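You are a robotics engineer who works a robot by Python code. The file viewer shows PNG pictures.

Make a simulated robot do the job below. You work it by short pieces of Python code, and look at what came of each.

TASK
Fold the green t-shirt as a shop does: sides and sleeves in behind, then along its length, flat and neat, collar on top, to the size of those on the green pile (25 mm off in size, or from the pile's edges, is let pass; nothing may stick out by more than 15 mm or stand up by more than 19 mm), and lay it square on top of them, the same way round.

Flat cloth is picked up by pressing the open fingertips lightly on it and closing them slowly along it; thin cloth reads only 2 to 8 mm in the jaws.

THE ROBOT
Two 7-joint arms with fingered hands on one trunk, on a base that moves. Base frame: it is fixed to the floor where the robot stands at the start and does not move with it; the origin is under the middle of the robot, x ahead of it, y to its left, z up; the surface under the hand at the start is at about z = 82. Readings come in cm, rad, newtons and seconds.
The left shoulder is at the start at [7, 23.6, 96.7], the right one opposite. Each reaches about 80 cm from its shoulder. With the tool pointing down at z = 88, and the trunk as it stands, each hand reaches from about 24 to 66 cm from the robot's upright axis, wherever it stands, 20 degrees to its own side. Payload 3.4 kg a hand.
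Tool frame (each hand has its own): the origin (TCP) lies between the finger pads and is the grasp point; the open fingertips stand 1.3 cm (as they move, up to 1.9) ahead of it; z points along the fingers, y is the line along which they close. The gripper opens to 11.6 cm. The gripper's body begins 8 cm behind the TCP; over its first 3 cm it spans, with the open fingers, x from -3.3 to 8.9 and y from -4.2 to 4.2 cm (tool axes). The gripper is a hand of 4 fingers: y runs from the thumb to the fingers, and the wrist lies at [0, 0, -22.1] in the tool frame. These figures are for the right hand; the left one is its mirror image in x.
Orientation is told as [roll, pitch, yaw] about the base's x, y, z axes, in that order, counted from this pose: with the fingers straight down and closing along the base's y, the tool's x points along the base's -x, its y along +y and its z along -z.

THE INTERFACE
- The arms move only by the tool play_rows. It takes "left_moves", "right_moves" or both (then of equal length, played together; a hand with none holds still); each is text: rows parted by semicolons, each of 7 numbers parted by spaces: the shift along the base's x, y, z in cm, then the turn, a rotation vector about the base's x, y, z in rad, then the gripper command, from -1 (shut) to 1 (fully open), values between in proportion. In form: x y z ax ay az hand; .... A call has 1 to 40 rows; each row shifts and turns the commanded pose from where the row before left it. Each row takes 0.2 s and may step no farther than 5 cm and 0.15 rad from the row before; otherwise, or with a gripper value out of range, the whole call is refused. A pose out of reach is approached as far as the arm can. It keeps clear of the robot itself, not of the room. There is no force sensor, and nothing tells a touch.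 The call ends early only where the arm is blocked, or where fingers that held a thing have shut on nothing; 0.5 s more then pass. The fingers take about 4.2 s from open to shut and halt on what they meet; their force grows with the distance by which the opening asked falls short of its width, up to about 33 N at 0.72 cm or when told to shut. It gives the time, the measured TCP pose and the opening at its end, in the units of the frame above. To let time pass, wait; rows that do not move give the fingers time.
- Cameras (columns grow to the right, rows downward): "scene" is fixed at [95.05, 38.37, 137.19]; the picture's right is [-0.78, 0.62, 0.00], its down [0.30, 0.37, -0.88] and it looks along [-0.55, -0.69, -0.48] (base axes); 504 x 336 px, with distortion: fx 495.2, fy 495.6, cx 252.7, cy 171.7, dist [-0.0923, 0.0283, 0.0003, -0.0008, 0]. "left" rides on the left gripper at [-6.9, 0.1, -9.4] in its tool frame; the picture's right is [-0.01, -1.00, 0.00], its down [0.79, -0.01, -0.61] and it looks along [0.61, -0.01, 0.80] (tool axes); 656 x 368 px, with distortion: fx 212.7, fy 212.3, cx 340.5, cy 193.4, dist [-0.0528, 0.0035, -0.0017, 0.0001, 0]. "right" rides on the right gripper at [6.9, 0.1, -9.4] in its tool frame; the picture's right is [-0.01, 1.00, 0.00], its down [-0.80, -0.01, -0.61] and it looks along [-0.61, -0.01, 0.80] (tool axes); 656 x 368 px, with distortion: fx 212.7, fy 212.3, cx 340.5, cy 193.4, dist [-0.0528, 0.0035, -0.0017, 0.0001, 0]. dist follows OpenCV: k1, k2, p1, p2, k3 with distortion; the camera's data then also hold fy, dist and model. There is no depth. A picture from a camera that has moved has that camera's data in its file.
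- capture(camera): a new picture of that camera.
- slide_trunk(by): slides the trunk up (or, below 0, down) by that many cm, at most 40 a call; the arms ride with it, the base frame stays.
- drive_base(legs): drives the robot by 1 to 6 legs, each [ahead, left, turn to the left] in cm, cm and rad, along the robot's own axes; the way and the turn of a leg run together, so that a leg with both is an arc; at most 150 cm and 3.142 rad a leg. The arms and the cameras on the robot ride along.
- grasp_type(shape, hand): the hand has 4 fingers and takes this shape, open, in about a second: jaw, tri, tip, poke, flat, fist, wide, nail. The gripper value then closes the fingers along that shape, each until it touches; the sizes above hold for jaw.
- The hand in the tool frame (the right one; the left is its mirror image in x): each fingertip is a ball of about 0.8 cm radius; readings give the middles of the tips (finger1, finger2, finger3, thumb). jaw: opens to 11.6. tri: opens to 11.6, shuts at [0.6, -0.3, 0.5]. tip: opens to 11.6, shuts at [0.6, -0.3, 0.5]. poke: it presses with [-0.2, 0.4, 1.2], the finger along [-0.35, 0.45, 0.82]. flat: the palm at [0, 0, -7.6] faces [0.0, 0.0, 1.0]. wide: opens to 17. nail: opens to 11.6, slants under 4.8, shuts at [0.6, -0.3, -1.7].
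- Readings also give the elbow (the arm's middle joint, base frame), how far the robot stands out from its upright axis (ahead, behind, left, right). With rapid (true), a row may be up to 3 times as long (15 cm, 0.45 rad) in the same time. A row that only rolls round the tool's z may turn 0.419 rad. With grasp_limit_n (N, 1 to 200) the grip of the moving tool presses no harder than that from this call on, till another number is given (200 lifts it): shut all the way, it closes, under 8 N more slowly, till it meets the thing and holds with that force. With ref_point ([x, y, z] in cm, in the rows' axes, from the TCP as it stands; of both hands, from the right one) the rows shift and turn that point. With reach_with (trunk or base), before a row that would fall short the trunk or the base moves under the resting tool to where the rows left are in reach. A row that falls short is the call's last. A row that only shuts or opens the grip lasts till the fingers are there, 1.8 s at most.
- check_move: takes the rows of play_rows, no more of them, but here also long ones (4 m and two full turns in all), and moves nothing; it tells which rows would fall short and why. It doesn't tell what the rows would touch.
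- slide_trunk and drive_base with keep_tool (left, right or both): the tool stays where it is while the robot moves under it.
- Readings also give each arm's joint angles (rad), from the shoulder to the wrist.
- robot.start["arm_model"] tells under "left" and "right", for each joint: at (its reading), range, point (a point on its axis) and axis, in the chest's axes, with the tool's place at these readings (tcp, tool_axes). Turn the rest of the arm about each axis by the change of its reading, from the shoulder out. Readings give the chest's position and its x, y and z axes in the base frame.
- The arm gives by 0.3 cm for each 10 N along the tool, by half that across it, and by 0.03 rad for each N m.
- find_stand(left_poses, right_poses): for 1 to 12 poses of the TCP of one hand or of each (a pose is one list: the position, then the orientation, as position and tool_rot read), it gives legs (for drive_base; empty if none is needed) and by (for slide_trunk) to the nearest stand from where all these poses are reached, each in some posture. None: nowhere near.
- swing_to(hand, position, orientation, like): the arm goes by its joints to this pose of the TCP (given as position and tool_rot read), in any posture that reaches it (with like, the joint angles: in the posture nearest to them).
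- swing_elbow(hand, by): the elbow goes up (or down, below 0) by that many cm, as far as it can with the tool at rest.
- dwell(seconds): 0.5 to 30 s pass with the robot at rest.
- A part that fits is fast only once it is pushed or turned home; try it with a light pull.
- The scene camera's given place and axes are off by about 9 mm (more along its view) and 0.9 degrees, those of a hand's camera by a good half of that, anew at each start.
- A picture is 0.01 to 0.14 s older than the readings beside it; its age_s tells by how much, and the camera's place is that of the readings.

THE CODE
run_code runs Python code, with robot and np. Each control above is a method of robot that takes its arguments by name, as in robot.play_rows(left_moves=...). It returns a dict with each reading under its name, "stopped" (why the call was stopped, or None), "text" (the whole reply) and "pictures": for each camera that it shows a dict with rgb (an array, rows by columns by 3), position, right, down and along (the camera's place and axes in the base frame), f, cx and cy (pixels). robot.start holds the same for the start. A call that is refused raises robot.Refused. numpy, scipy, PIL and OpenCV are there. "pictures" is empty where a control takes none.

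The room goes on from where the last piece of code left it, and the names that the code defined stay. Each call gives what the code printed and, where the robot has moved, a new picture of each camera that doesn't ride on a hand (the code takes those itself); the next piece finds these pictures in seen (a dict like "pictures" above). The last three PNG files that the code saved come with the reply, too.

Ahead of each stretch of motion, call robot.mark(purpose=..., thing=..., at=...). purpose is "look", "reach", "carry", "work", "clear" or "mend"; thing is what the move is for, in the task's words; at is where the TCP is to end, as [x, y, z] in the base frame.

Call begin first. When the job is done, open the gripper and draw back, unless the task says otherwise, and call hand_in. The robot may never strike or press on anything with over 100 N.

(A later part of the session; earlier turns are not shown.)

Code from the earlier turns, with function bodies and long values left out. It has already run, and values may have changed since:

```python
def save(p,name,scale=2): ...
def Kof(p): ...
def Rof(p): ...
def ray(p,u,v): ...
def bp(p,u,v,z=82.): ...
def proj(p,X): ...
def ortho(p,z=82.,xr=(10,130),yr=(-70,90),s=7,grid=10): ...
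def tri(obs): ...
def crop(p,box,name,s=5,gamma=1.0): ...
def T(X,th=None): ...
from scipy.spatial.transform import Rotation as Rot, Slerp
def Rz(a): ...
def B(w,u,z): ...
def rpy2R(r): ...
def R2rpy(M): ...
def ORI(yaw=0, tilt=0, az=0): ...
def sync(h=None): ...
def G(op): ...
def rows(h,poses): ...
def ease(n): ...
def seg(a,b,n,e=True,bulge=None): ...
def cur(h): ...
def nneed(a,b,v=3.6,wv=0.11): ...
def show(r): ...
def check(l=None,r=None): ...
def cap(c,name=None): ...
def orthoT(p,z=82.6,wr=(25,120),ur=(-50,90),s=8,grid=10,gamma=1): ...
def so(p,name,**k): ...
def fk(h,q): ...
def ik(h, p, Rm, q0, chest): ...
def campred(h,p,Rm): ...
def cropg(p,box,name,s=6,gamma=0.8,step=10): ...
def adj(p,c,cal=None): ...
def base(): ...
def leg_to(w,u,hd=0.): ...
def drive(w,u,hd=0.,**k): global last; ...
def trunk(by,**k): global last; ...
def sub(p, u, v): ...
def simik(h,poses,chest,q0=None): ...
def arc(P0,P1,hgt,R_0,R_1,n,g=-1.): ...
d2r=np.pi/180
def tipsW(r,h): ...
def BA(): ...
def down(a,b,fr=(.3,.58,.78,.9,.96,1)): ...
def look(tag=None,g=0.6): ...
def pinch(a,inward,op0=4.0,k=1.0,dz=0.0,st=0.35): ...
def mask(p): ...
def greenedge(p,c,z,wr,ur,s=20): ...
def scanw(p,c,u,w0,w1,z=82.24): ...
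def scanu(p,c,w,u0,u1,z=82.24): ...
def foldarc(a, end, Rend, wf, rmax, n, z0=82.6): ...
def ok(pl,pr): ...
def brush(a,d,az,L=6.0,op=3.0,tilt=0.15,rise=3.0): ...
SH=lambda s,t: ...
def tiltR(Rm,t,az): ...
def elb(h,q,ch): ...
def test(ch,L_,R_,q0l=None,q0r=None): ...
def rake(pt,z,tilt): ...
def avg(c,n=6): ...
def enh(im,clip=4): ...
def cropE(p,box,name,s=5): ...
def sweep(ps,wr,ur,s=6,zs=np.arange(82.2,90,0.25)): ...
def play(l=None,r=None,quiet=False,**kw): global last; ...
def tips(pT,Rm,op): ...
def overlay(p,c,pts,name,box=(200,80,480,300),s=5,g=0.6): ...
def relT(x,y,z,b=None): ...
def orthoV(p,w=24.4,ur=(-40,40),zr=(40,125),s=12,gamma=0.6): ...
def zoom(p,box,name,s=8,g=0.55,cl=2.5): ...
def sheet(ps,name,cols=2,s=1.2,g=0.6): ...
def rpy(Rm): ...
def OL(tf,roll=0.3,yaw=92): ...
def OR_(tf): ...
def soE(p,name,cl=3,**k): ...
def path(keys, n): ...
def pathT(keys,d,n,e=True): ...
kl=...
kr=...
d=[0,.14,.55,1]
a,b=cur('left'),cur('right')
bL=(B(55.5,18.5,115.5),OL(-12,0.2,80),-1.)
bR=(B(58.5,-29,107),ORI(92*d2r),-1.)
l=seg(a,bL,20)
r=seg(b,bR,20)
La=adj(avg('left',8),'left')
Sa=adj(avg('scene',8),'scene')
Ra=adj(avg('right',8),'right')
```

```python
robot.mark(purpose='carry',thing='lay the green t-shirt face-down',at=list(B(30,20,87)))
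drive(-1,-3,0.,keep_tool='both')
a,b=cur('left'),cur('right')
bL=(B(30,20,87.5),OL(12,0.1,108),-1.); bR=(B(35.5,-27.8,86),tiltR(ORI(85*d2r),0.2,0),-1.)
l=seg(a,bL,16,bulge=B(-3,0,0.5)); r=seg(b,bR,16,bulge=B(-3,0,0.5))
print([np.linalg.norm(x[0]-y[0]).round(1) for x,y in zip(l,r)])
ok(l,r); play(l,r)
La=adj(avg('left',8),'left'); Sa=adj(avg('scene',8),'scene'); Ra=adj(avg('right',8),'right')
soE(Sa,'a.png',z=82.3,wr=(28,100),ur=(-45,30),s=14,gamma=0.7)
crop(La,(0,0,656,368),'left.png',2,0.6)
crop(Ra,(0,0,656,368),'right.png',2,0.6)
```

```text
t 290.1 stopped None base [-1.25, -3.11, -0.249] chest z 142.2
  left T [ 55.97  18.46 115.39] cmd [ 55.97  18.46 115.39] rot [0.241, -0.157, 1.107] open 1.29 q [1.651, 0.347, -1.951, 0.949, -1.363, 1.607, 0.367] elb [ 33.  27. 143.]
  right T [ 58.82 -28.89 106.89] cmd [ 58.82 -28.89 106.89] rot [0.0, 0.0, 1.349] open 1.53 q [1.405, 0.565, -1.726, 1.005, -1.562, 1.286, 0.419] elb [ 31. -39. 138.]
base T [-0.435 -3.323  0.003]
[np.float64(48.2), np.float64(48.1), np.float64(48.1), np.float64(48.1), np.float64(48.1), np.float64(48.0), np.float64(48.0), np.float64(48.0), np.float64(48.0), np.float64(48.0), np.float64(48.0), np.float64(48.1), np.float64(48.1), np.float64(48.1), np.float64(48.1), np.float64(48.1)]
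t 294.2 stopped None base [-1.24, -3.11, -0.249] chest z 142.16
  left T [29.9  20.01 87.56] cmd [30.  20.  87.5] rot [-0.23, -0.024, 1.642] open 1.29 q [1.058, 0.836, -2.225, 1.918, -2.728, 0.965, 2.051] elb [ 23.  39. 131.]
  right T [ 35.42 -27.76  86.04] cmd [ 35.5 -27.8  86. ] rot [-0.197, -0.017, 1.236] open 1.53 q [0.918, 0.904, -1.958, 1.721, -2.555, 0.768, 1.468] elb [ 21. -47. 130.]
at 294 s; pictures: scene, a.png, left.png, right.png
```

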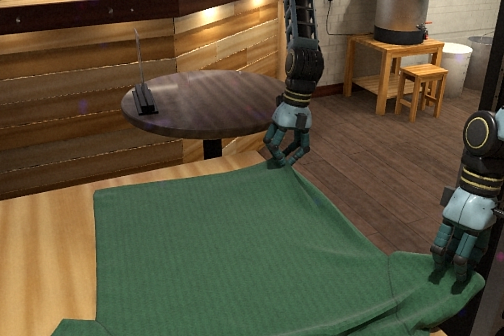

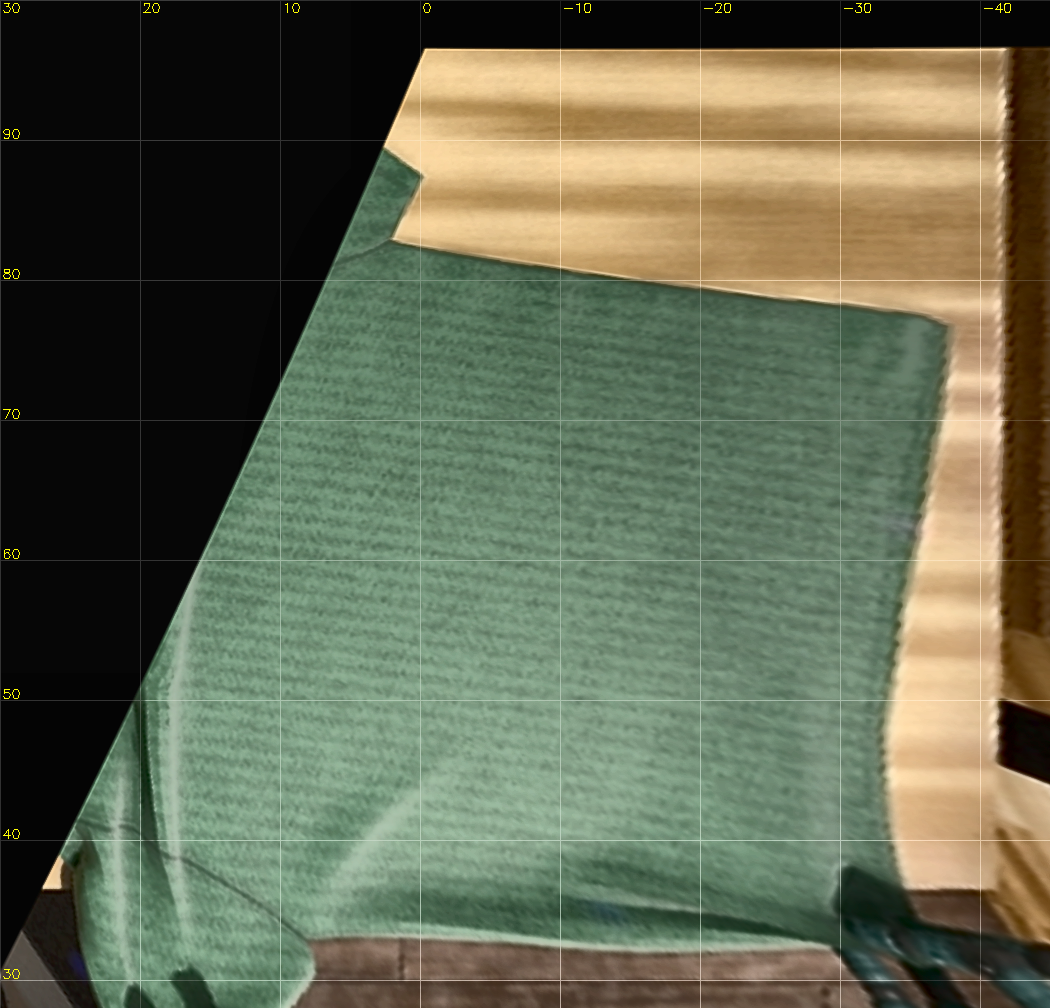

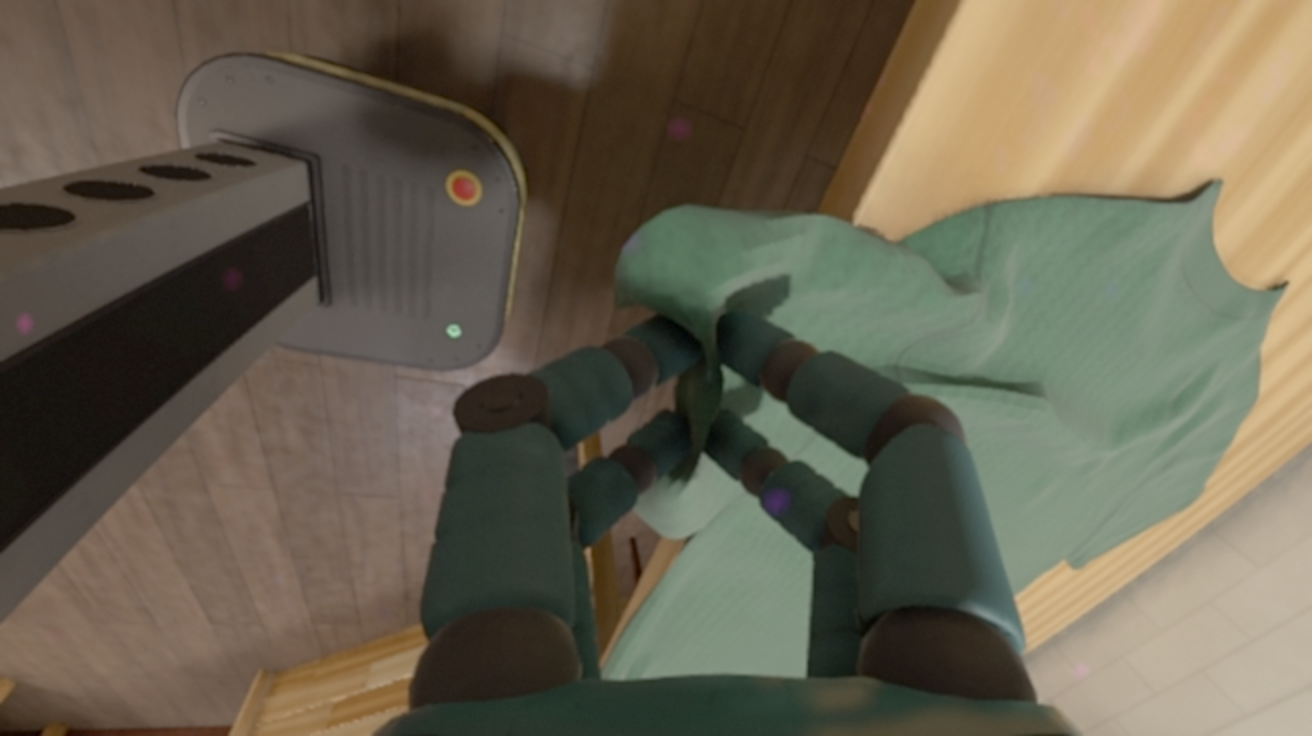

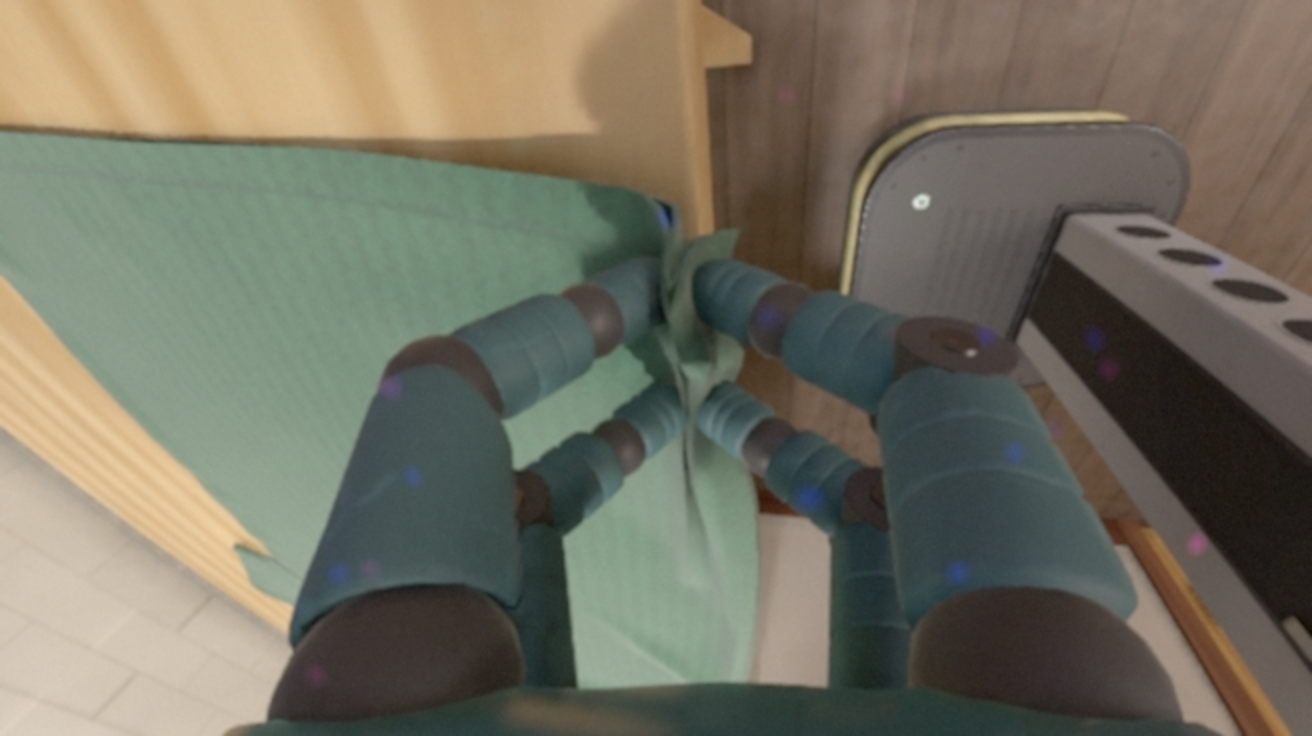

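```python
soE(La,'a.png',z=82.4,wr=(28,100),ur=(-5,45),s=18,gamma=0.6,grid=5)
zoom(La,(380,70,656,310),'left.png',5,g=0.65)
for n,px in [('near tip',(1220,180)),('far tip',(1286,284)),('near shoulder',(990,203)),('far cuff low',(1072,570)),('far armpit',(1065,560))]: print(n,T(bp(La,px[0]/2-.5,px[1]/2-.5,82.4)).round(1))
zoom(Sa,(220,200,504,336),'scene.png',5,g=0.7)
```

```text
near tip [54.2 33.6 82.4]
far tip [69.6 32.2 82.4]
near shoulder [41.4 28.1 82.4]
far cuff low [87.8  0.  82.4]
far armpit [83.1  2.3 82.4]
at 294 s; pictures: a.png, left.png, scene.png
```

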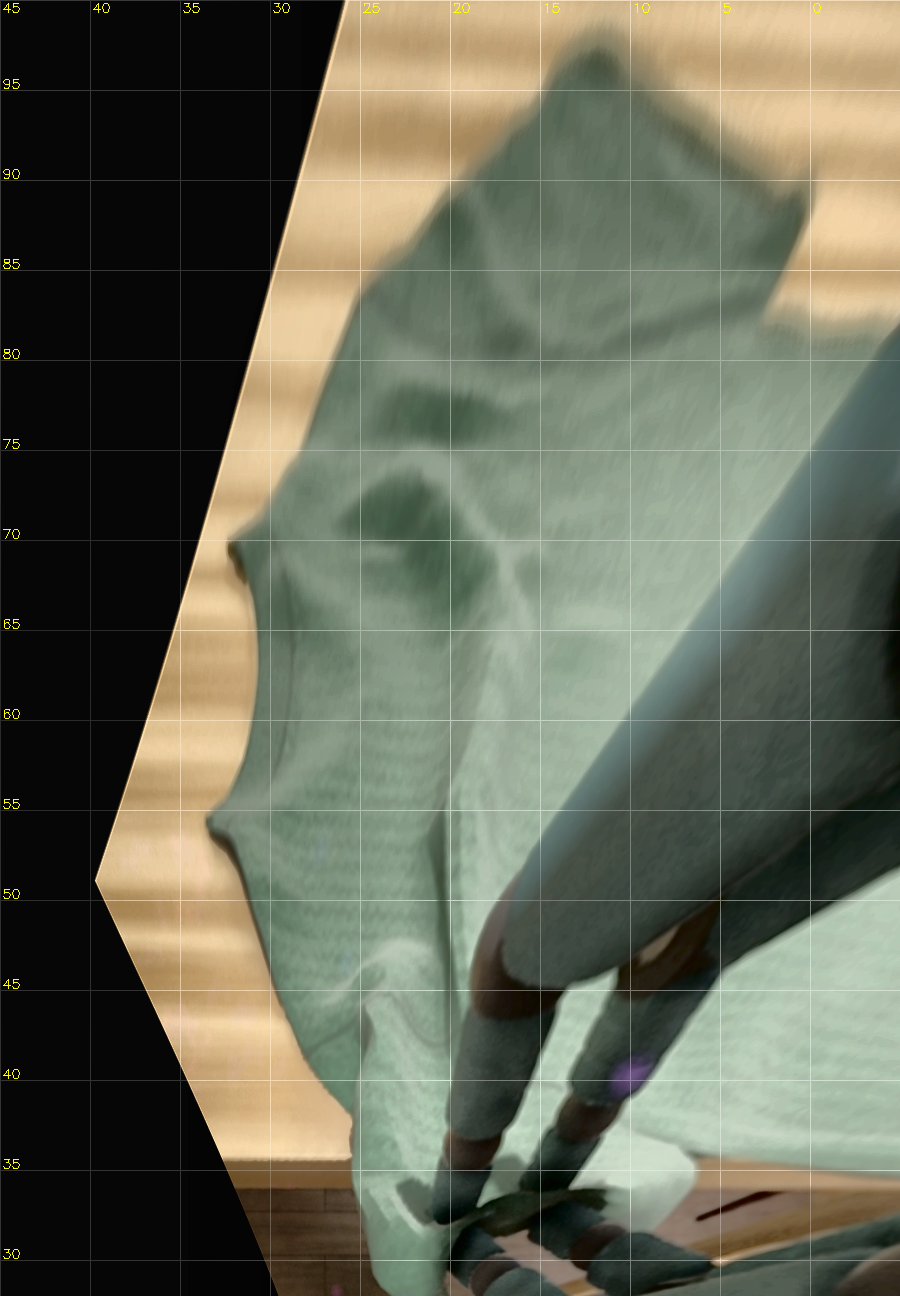

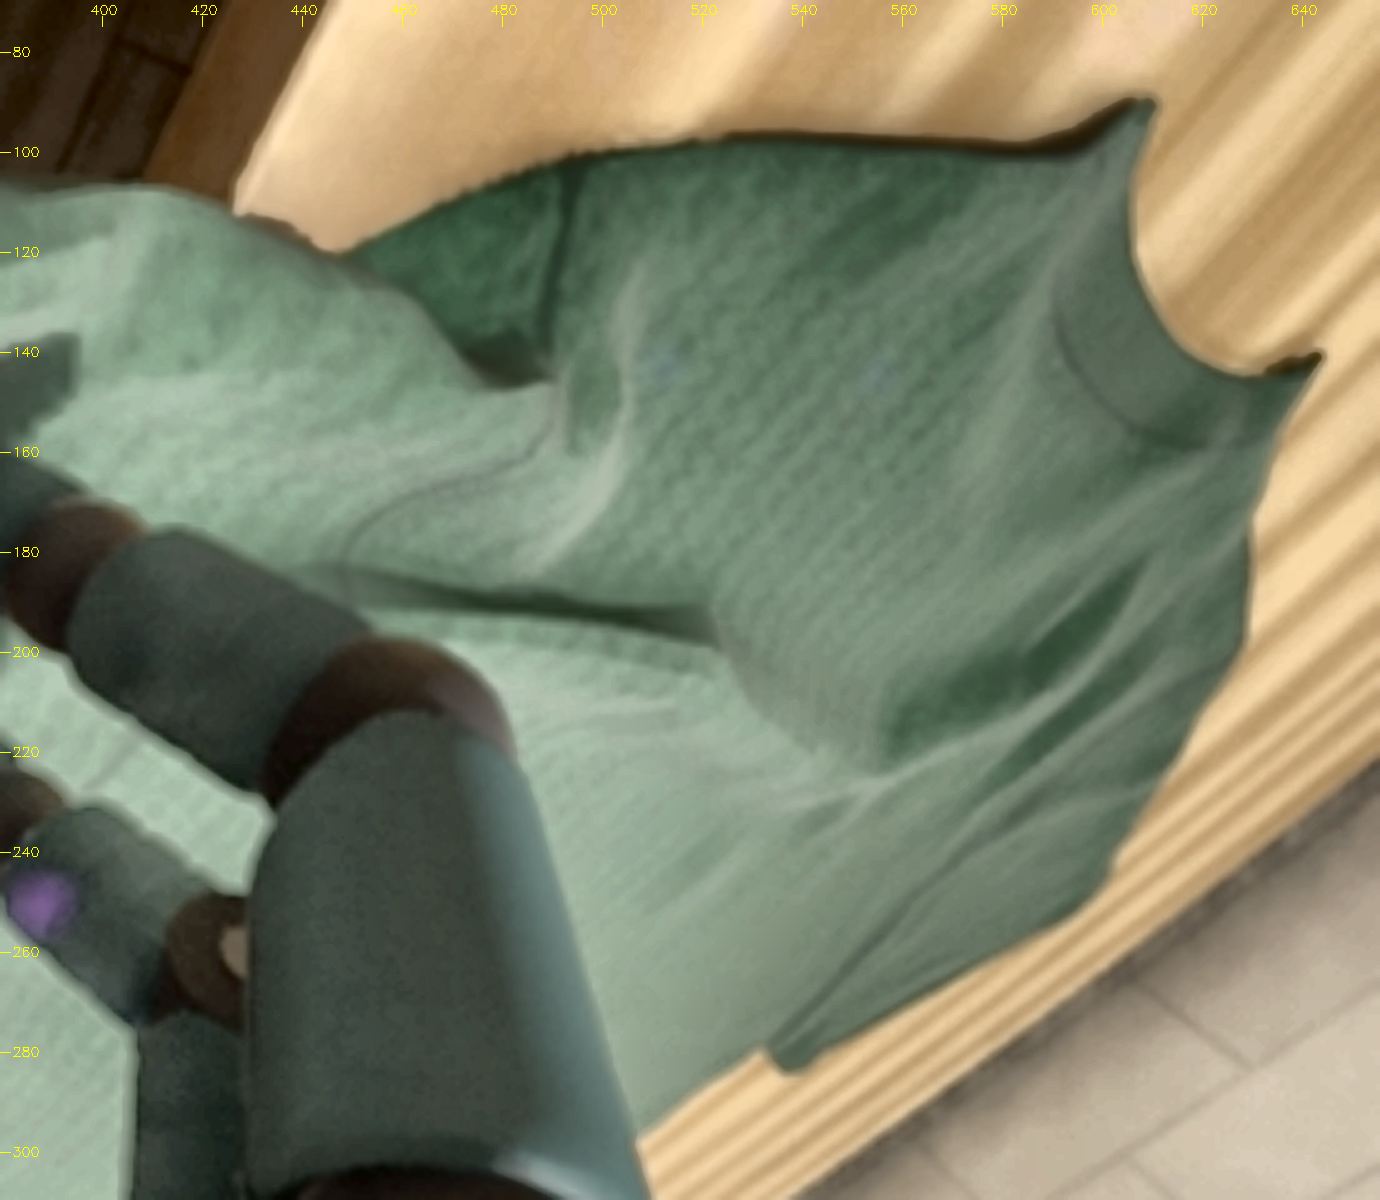

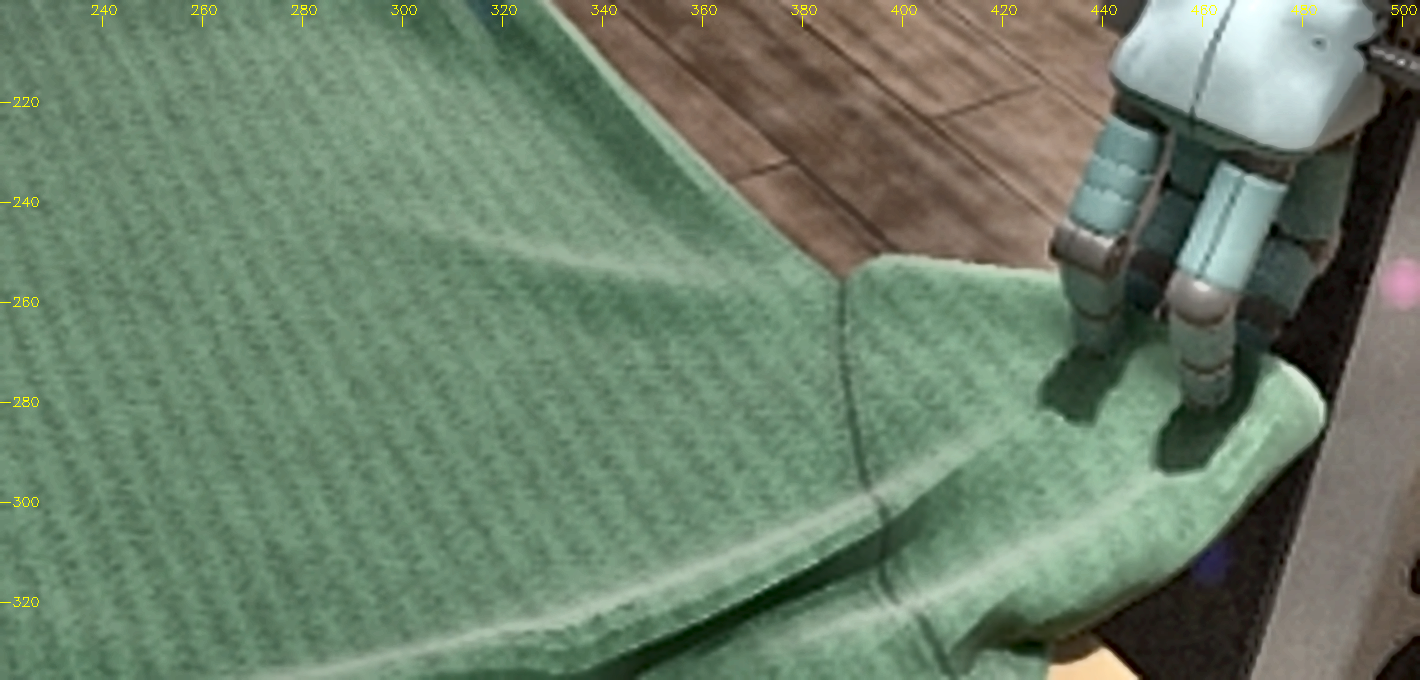

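```python
robot.mark(purpose='work',thing='draw the green t-shirt smooth',at=list(B(29.5,15.8,85.5)))
a,b=cur('left'),cur('right')
bL=(B(29.8,15.6,85.3),OL(12,0.0,116),-1.); bR=(B(35.6,-32.3,84.8),tiltR(ORI(86*d2r),0.2,0),-1.)
l=seg(a,bL,10); r=seg(b,bR,10)
print([np.linalg.norm(x[0]-y[0]).round(1) for x,y in zip(l,r)])
ok(l,r); play(l,r)
La=adj(avg('left',8),'left'); Sa=adj(avg('scene',8),'scene'); Ra=adj(avg('right',8),'right')
soE(Sa,'a.png',z=82.3,wr=(28,100),ur=(-45,30),s=14,gamma=0.7)
soE(La,'b.png',z=82.4,wr=(28,100),ur=(-5,45),s=16,gamma=0.6,grid=5)
zoom(La,(380,40,656,310),'left.png',4,g=0.65)
```

```text
[np.float64(48.1), np.float64(48.2), np.float64(48.2), np.float64(48.2), np.float64(48.2), np.float64(48.2), np.float64(48.2), np.float64(48.2), np.float64(48.2), np.float64(48.3)]
t 296.7 stopped None base [-1.24, -3.11, -0.249] chest z 142.11
  left T [29.7  15.65 85.33] cmd [29.8 15.6 85.3] rot [-0.194, 0.091, 1.763] open 1.29 q [0.939, 0.757, -2.133, 1.829, -2.766, 0.899, 2.197] elb [ 23.  38. 128.]
  right T [ 35.51 -32.29  84.86] cmd [ 35.6 -32.3  84.8] rot [-0.196, -0.017, 1.246] open 1.53 q [0.937, 0.965, -2.011, 1.653, -2.517, 0.641, 1.384] elb [ 20. -48. 131.]
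at 297 s; pictures: scene, a.png, b.png, left.png
```

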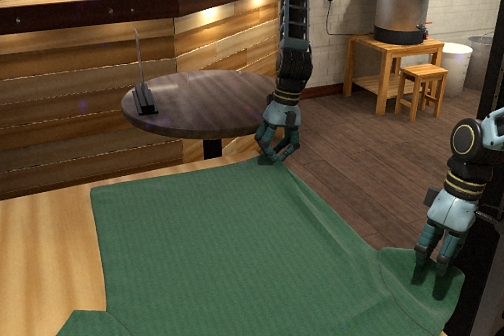

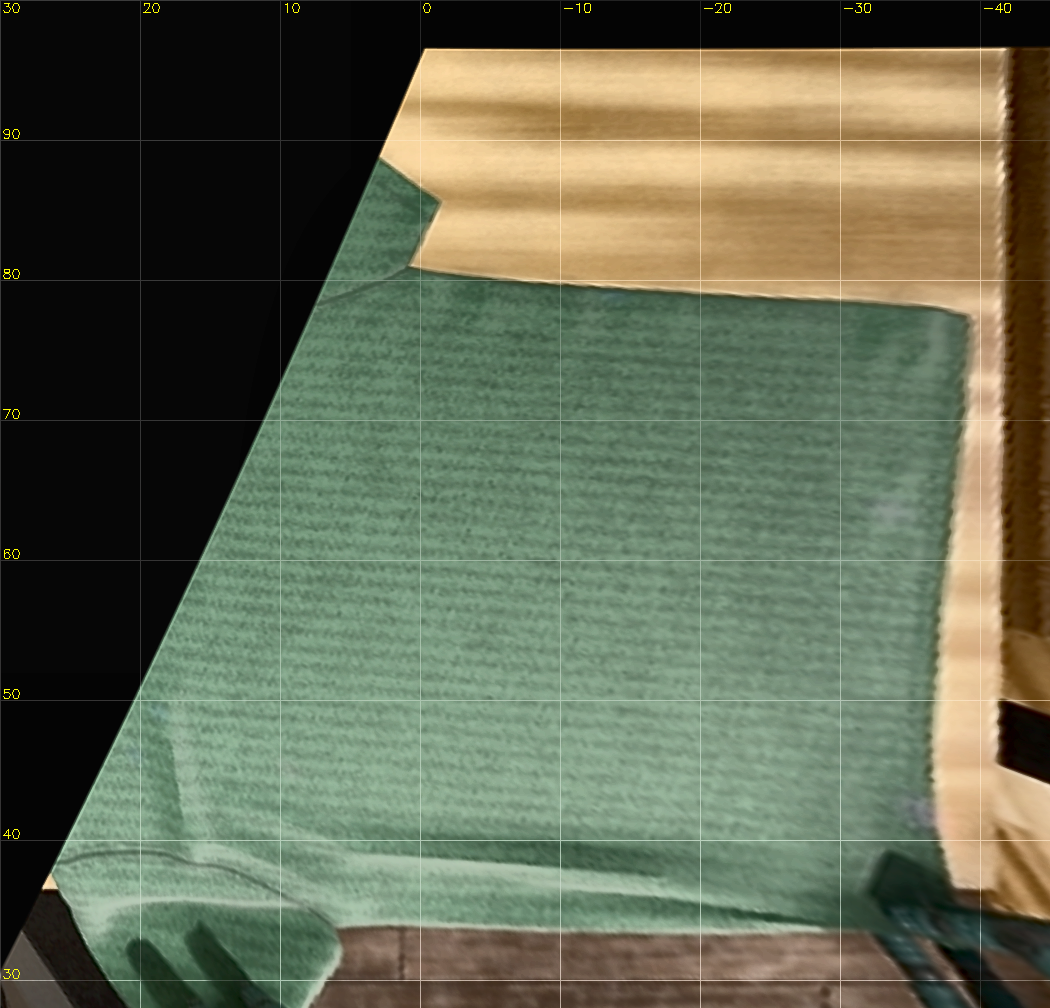

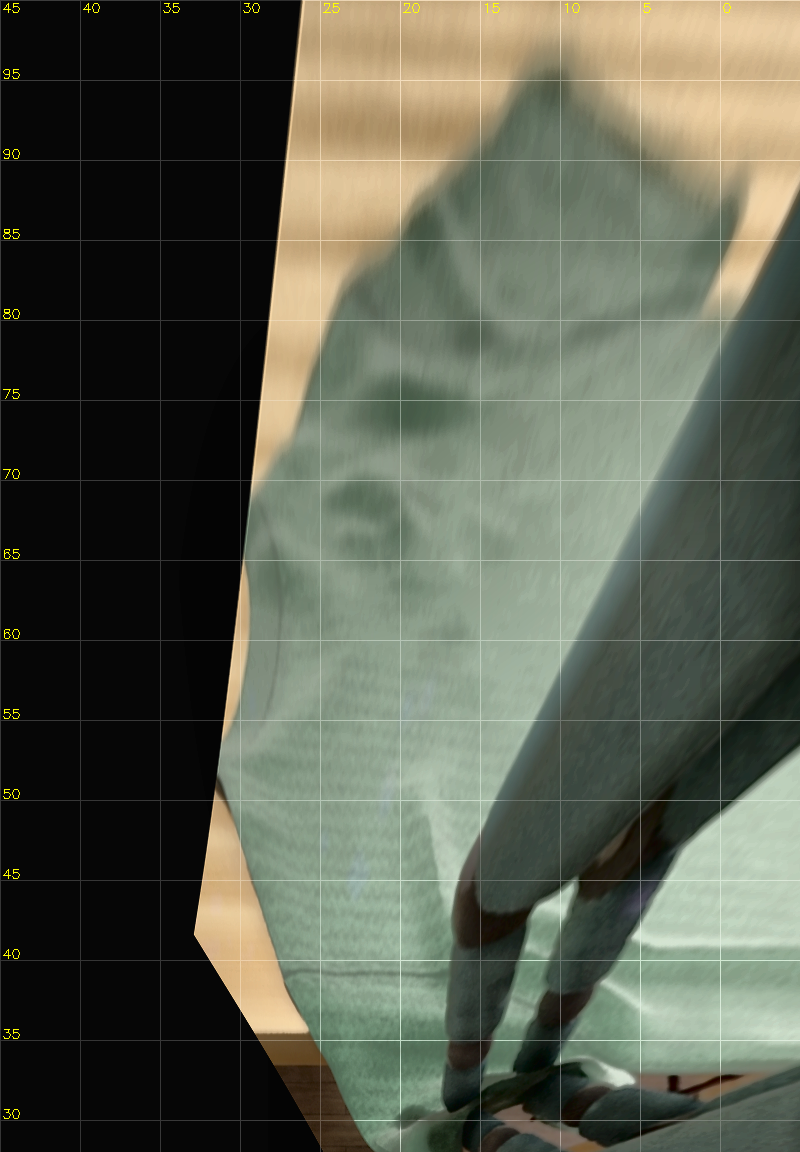

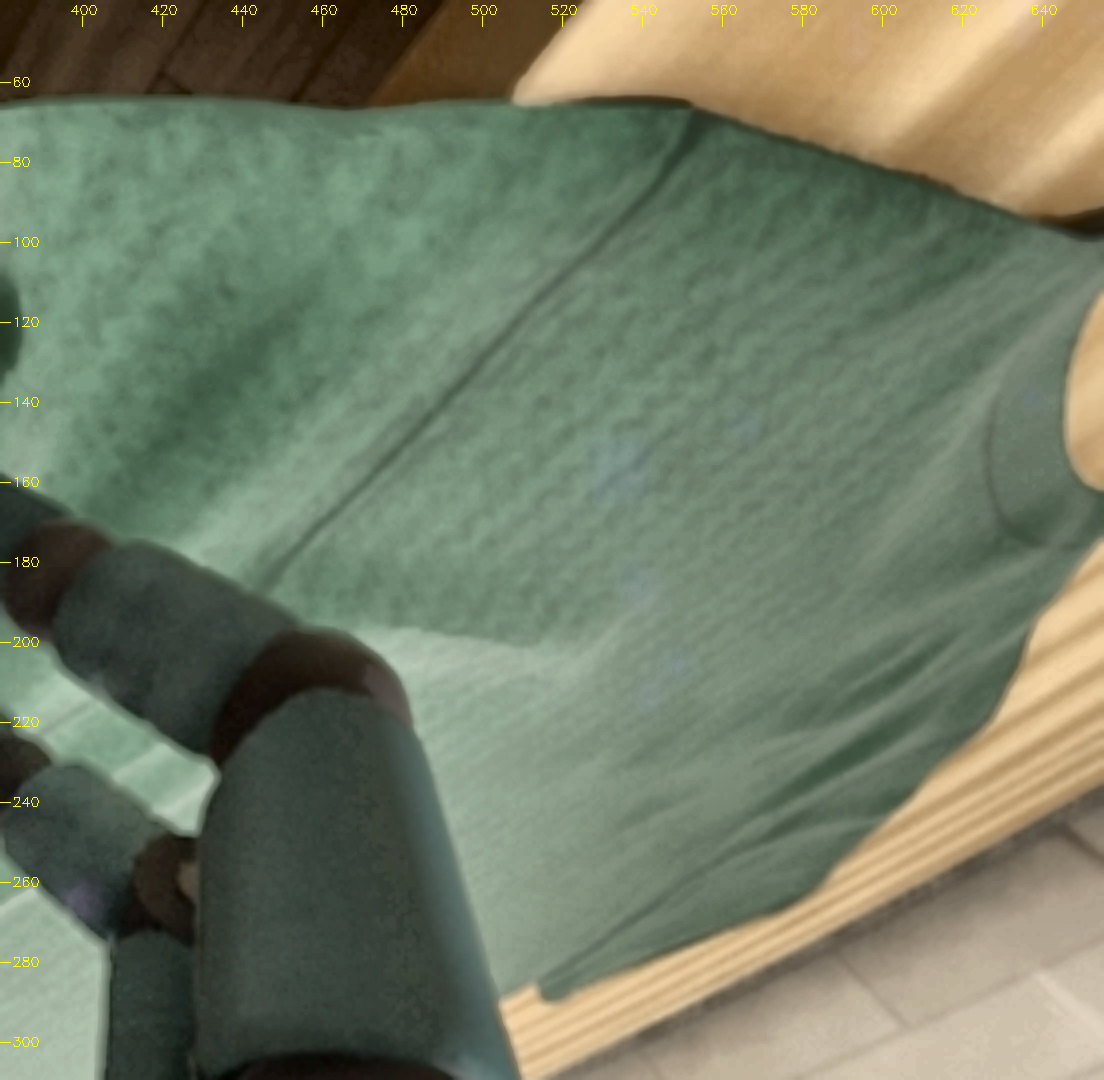

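```python
robot.mark(purpose='work',thing='fold the near side and sleeve of the green t-shirt in',at=list(B(59.7,12.7,84.4)))
trunk(-22,keep_tool='both')
a,b=cur('left'),cur('right')
pl=foldarc(a,(59.6,12.7,84.5),ORI(55*d2r),44.3,15.3,16)
pr=foldarc(b,(43.5,-33.0,84.4),ORI(84.5*d2r),39.6,5.2,16)
for x,y in zip(pl,pr): print(T(x[0]).round(1),T(y[0]).round(1),np.linalg.norm(x[0]-y[0]).round(1))
ok(pl,pr)
```

```text
t 300.3 stopped None base [-1.24, -3.11, -0.249] chest z 122.9
  left T [29.71 15.64 85.42] cmd [29.71 15.64 85.42] rot [-0.194, 0.093, 1.761] open 1.29 q [1.36, 1.094, -2.075, 2.47, -2.429, 1.237, 2.033] elb [ 21.  44. 118.]
  right T [ 35.48 -32.26  84.87] cmd [ 35.48 -32.26  84.87] rot [-0.196, -0.017, 1.246] open 1.53 q [1.281, 1.405, -1.883, 2.265, -2.204, 1.047, 1.122] elb [ 13. -53. 120.]
[30.  15.5 86.9] [ 35.6 -32.3  85.2] 48.2
[30.7 15.4 88.7] [ 35.8 -32.3  85.7] 48.1
[31.7 15.2 90.8] [ 36.2 -32.4  86.2] 48.0
[33.3 15.1 92.9] [ 36.6 -32.4  86.7] 48.0
[35.5 14.9 94.9] [ 37.3 -32.5  87.1] 48.0
[38.2 14.6 96.5] [ 38.  -32.5  87.5] 48.0
[41.4 14.4 97.6] [ 38.9 -32.6  87.8] 48.1
[44.8 14.2 97.9] [ 39.8 -32.6  87.8] 48.1
[48.2 13.9 97.4] [ 40.7 -32.7  87.6] 48.2
[51.4 13.7 96.2] [ 41.5 -32.7  87.3] 48.3
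[54.1 13.5 94.5] [ 42.2 -32.8  86.8] 48.4
[56.2 13.3 92.3] [ 42.7 -32.9  86.3] 48.5
[57.8 13.1 90.1] [ 43.1 -32.9  85.7] 48.5
[58.8 12.9 87.9] [ 43.3 -32.9  85.2] 48.5
[59.3 12.8 86. ] [ 43.4 -33.   84.8] 48.5
[59.6 12.7 84.5] [ 43.5 -33.   84.4] 48.5
at 300 s; pictures: scene
```

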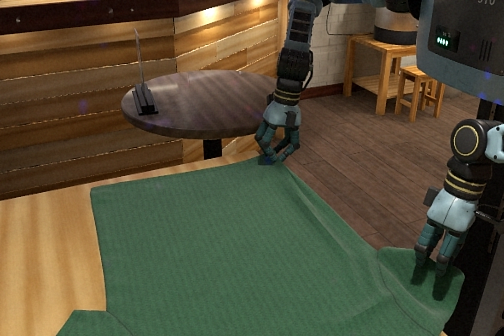

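```python
play(pl,pr)
La=adj(avg('left',8),'left'); Sa=adj(avg('scene',8),'scene'); Ra=adj(avg('right',8),'right')
soE(Sa,'a.png',z=82.5,wr=(28,100),ur=(-45,30),s=14,gamma=0.7)
crop(La,(0,0,656,368),'left.png',2,0.6)
crop(Ra,(0,0,656,368),'right.png',2,0.6)
```

```text
t 304.2 stopped None base [-1.24, -3.11, -0.249] chest z 122.89
  left T [59.64 12.63 84.43] cmd [59.6 12.7 84.5] rot [0.004, -0.002, 0.714] open 1.29 q [1.349, 0.246, -1.765, 0.752, -1.541, 1.246, -0.084] elb [ 33.  25. 116.]
  right T [ 43.57 -33.08  84.41] cmd [ 43.5 -33.   84.4] rot [-0.003, 0.0, 1.227] open 1.53 q [1.351, 1.103, -1.81, 1.798, -1.785, 1.169, 0.845] elb [ 21. -50. 119.]
at 304 s; pictures: scene, a.png, left.png, right.png
```

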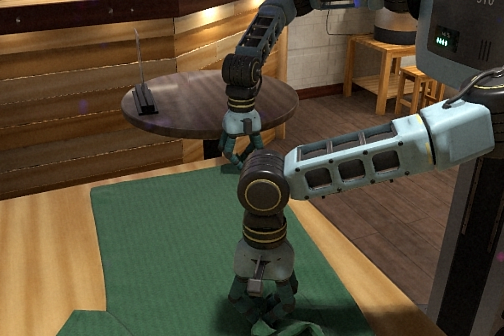

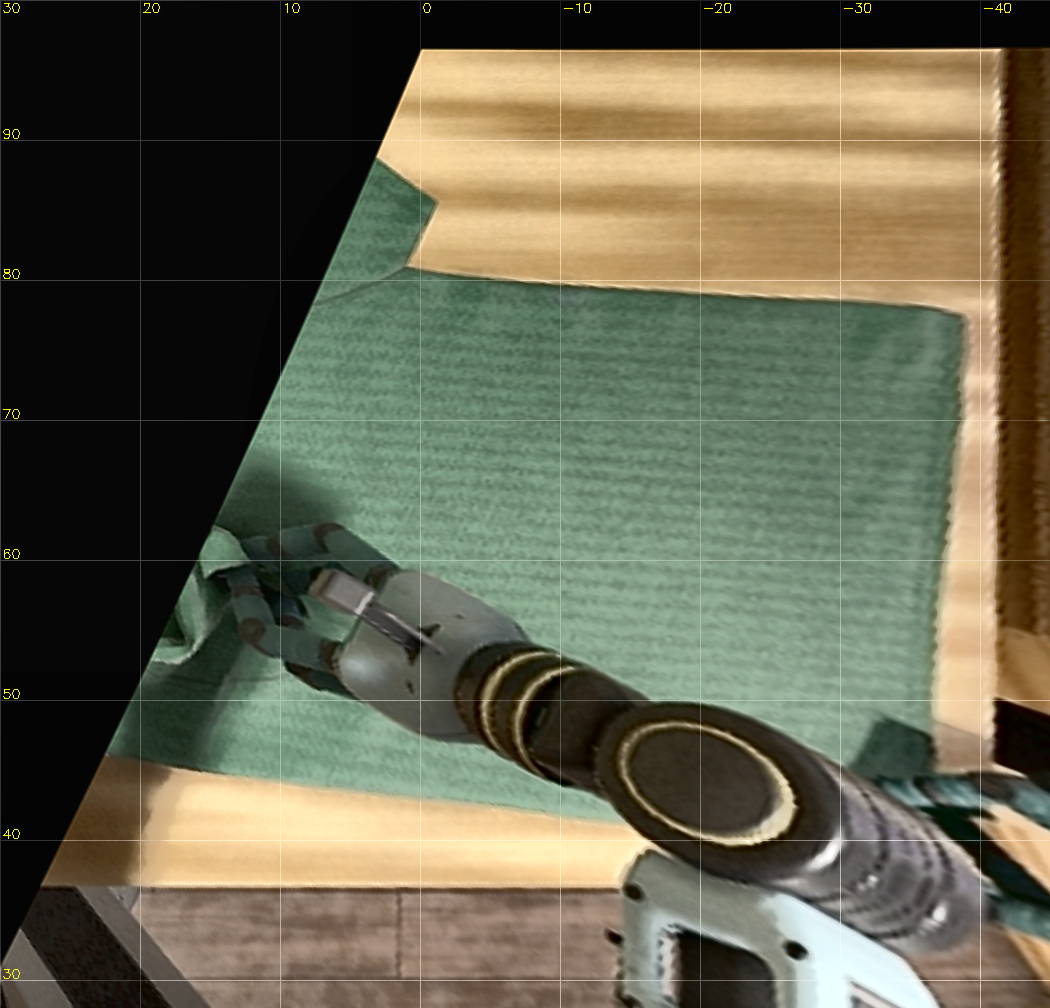

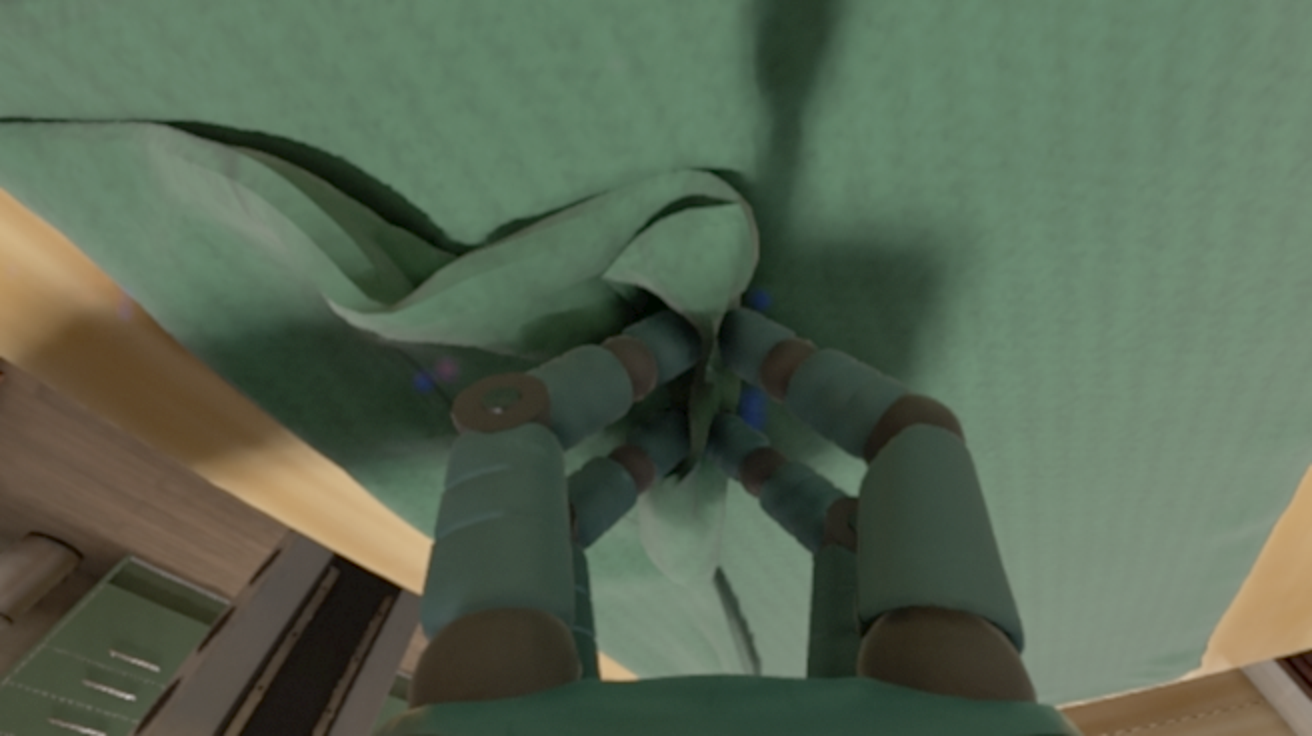

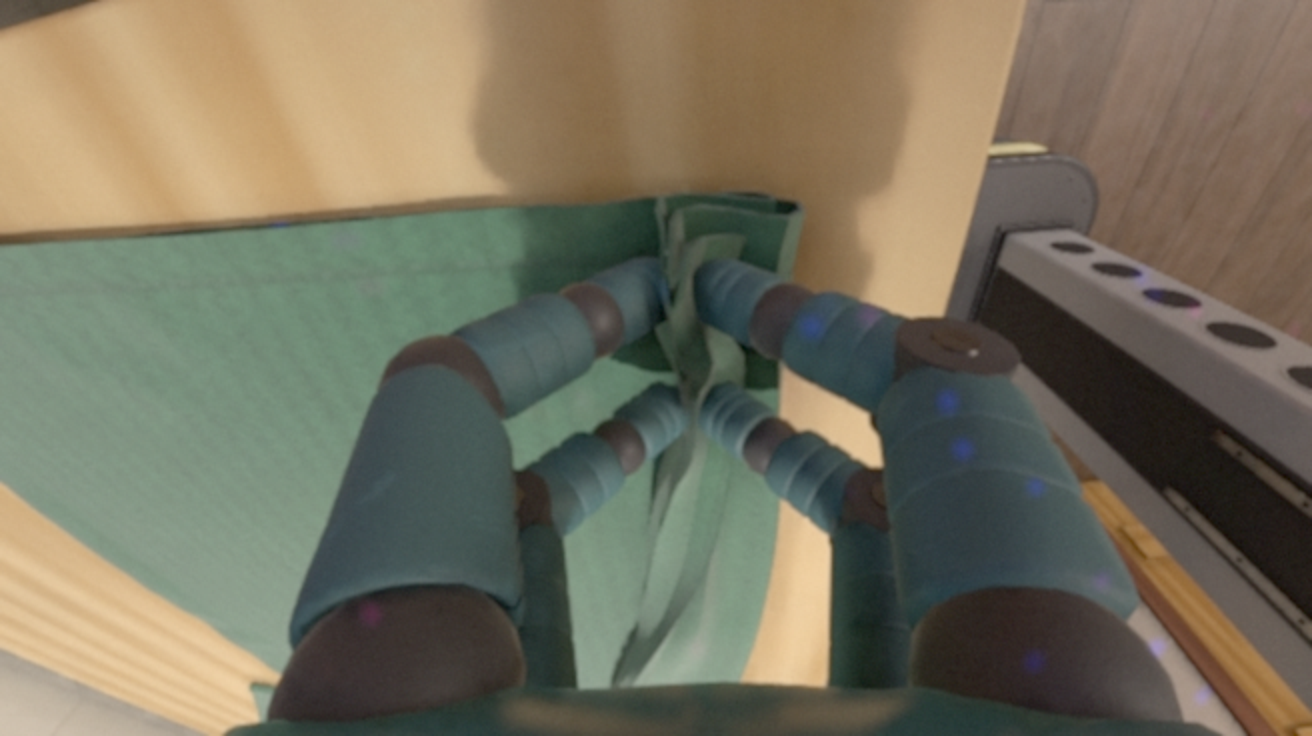

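```python
soE(La,'a.png',z=82.6,wr=(38,72),ur=(0,36),s=30,gamma=0.55,grid=2)
soE(Ra,'b.png',z=82.6,wr=(34,60),ur=(-42,-5),s=30,gamma=0.55,grid=2)
zoom(La,(60,40,400,220),'left.png',4,g=0.5)
print('near fold scene',[(u,scanw(Sa if False else avg('scene'),'scene',u,49,37,82.6)) for u in(-12,-5,2,8,14,20)])
```

```text
near fold scene [(-12, np.float64(41.57)), (-5, np.float64(42.52)), (2, np.float64(43.18)), (8, np.float64(43.88)), (14, np.float64(44.63)), (20, np.float64(42.87))]
at 304 s; pictures: a.png, b.png, left.png
```

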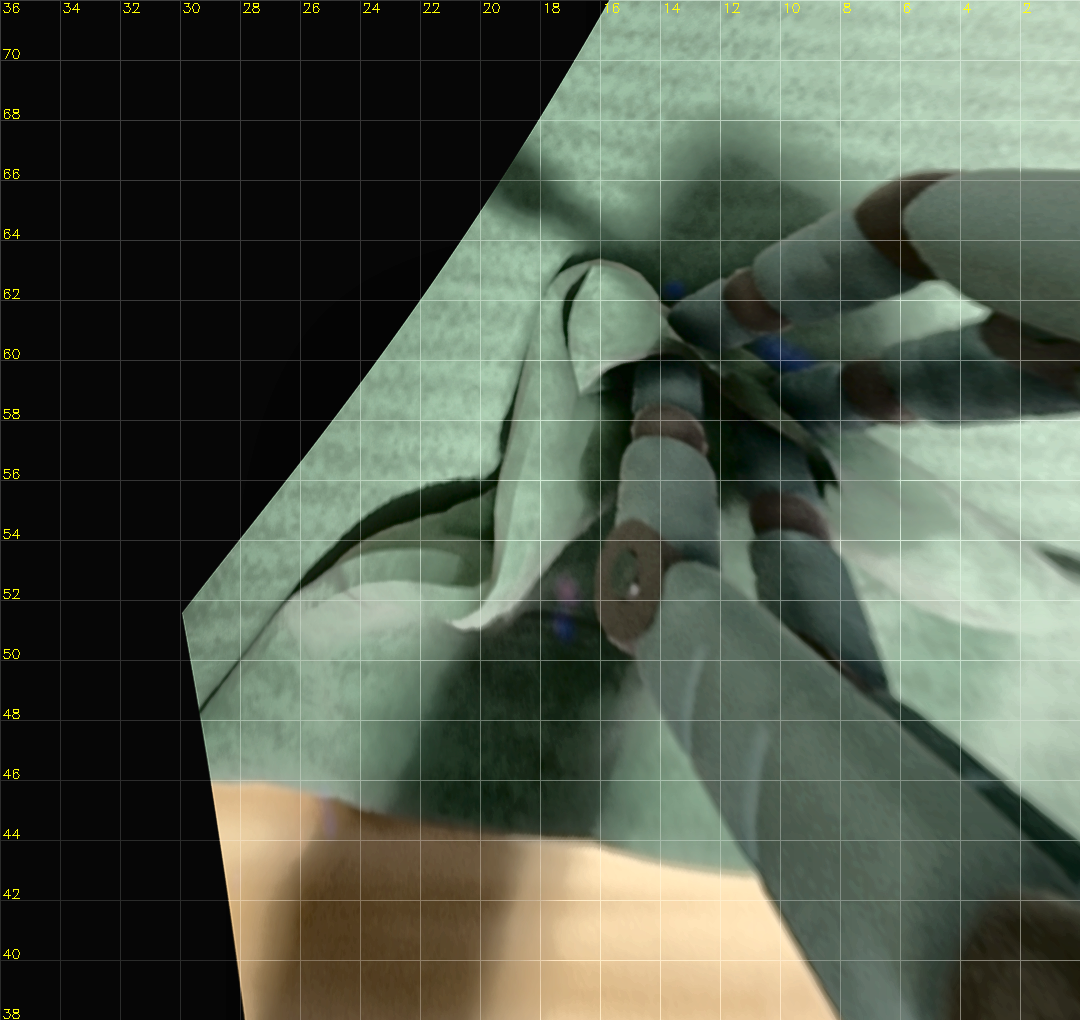

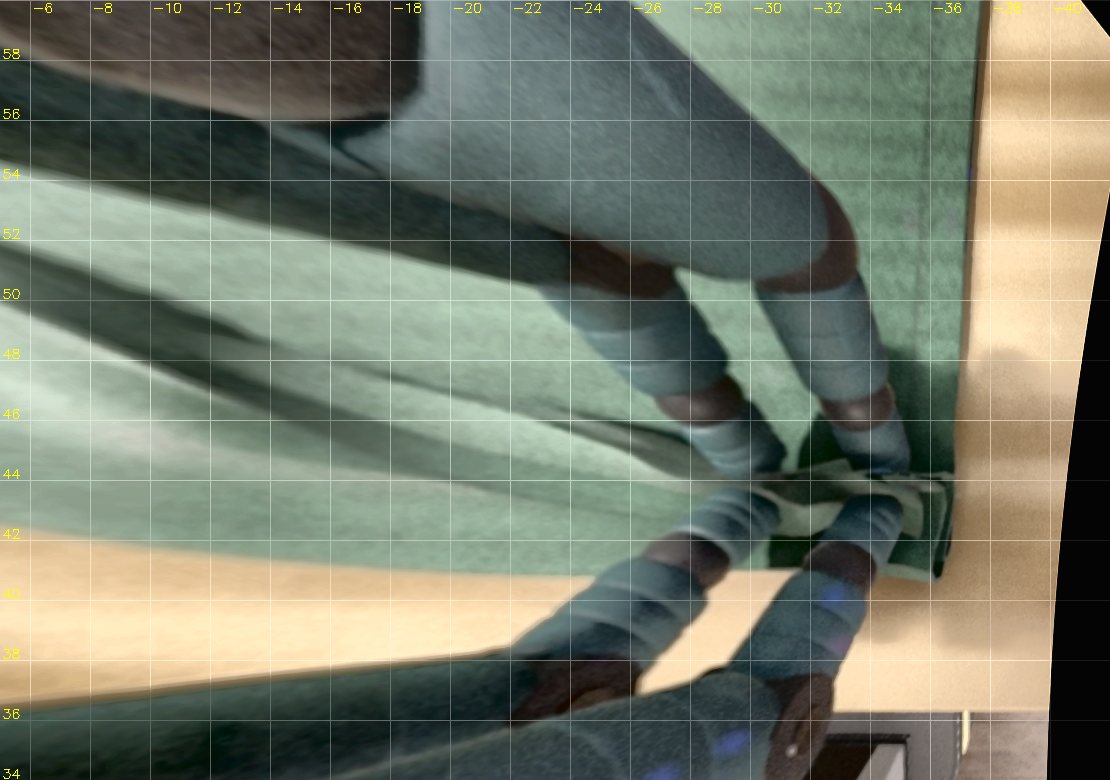

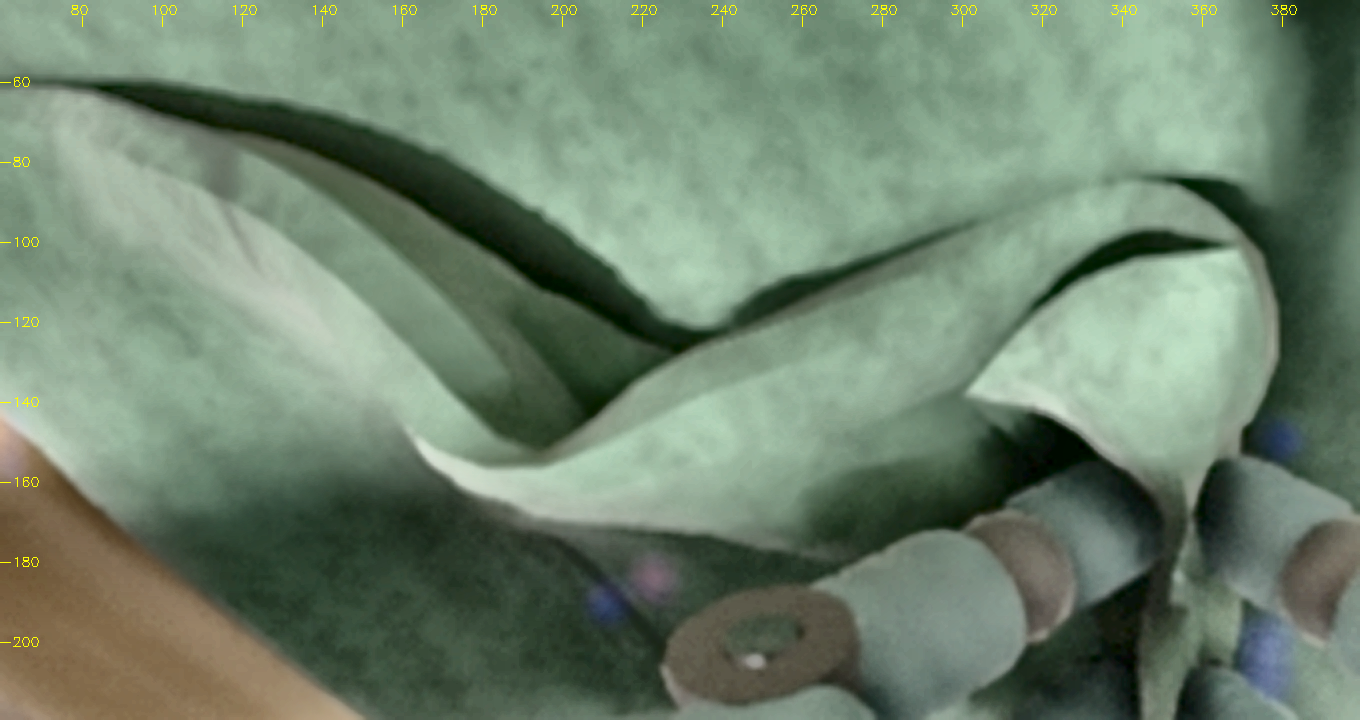

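```python
robot.mark(purpose='mend',thing='near sleeve of the green t-shirt',at=list(B(49,13.5,98)))
a,b=cur('left'),cur('right')
pl=foldarc(a,(49.0,13.6,98.3),ORI(70*d2r),44.3,16.0,8)
pr=foldarc(b,(40.2,-33.0,87.0),ORI(84.5*d2r),39.6,4.4,8)
print([np.linalg.norm(x[0]-y[0]).round(1) for x,y in zip(pl,pr)])
ok(pl,pr); play(pl,pr)
La=adj(avg('left',8),'left'); Sa=adj(avg('scene',8),'scene'); Ra=adj(avg('right',8),'right')
crop(La,(0,0,656,368),'left.png',2,0.6); zoom(Sa,(230,130,504,336),'scene.png',5,g=0.6); crop(Ra,(0,0,656,368),'right.png',2,0.6)
```

```text
[np.float64(48.5), np.float64(48.6), np.float64(48.7), np.float64(48.8), np.float64(48.8), np.float64(48.8), np.float64(48.8), np.float64(48.8)]
t 306.3 stopped None base [-1.24, -3.11, -0.249] chest z 122.79
  left T [49.02 13.61 98.16] cmd [49.  13.6 98.3] rot [0.0, -0.007, 0.969] open 1.29 q [1.672, 0.717, -1.77, 1.684, -1.518, 1.433, 0.606] elb [ 29.  36. 124.]
  right T [ 40.25 -33.03  86.99] cmd [ 40.2 -33.   87. ] rot [-0.005, 0.002, 1.227] open 1.53 q [1.382, 1.227, -1.794, 1.984, -1.808, 1.229, 0.899] elb [ 18. -52. 120.]
at 307 s; pictures: scene, left.png, scene.png, right.png
```

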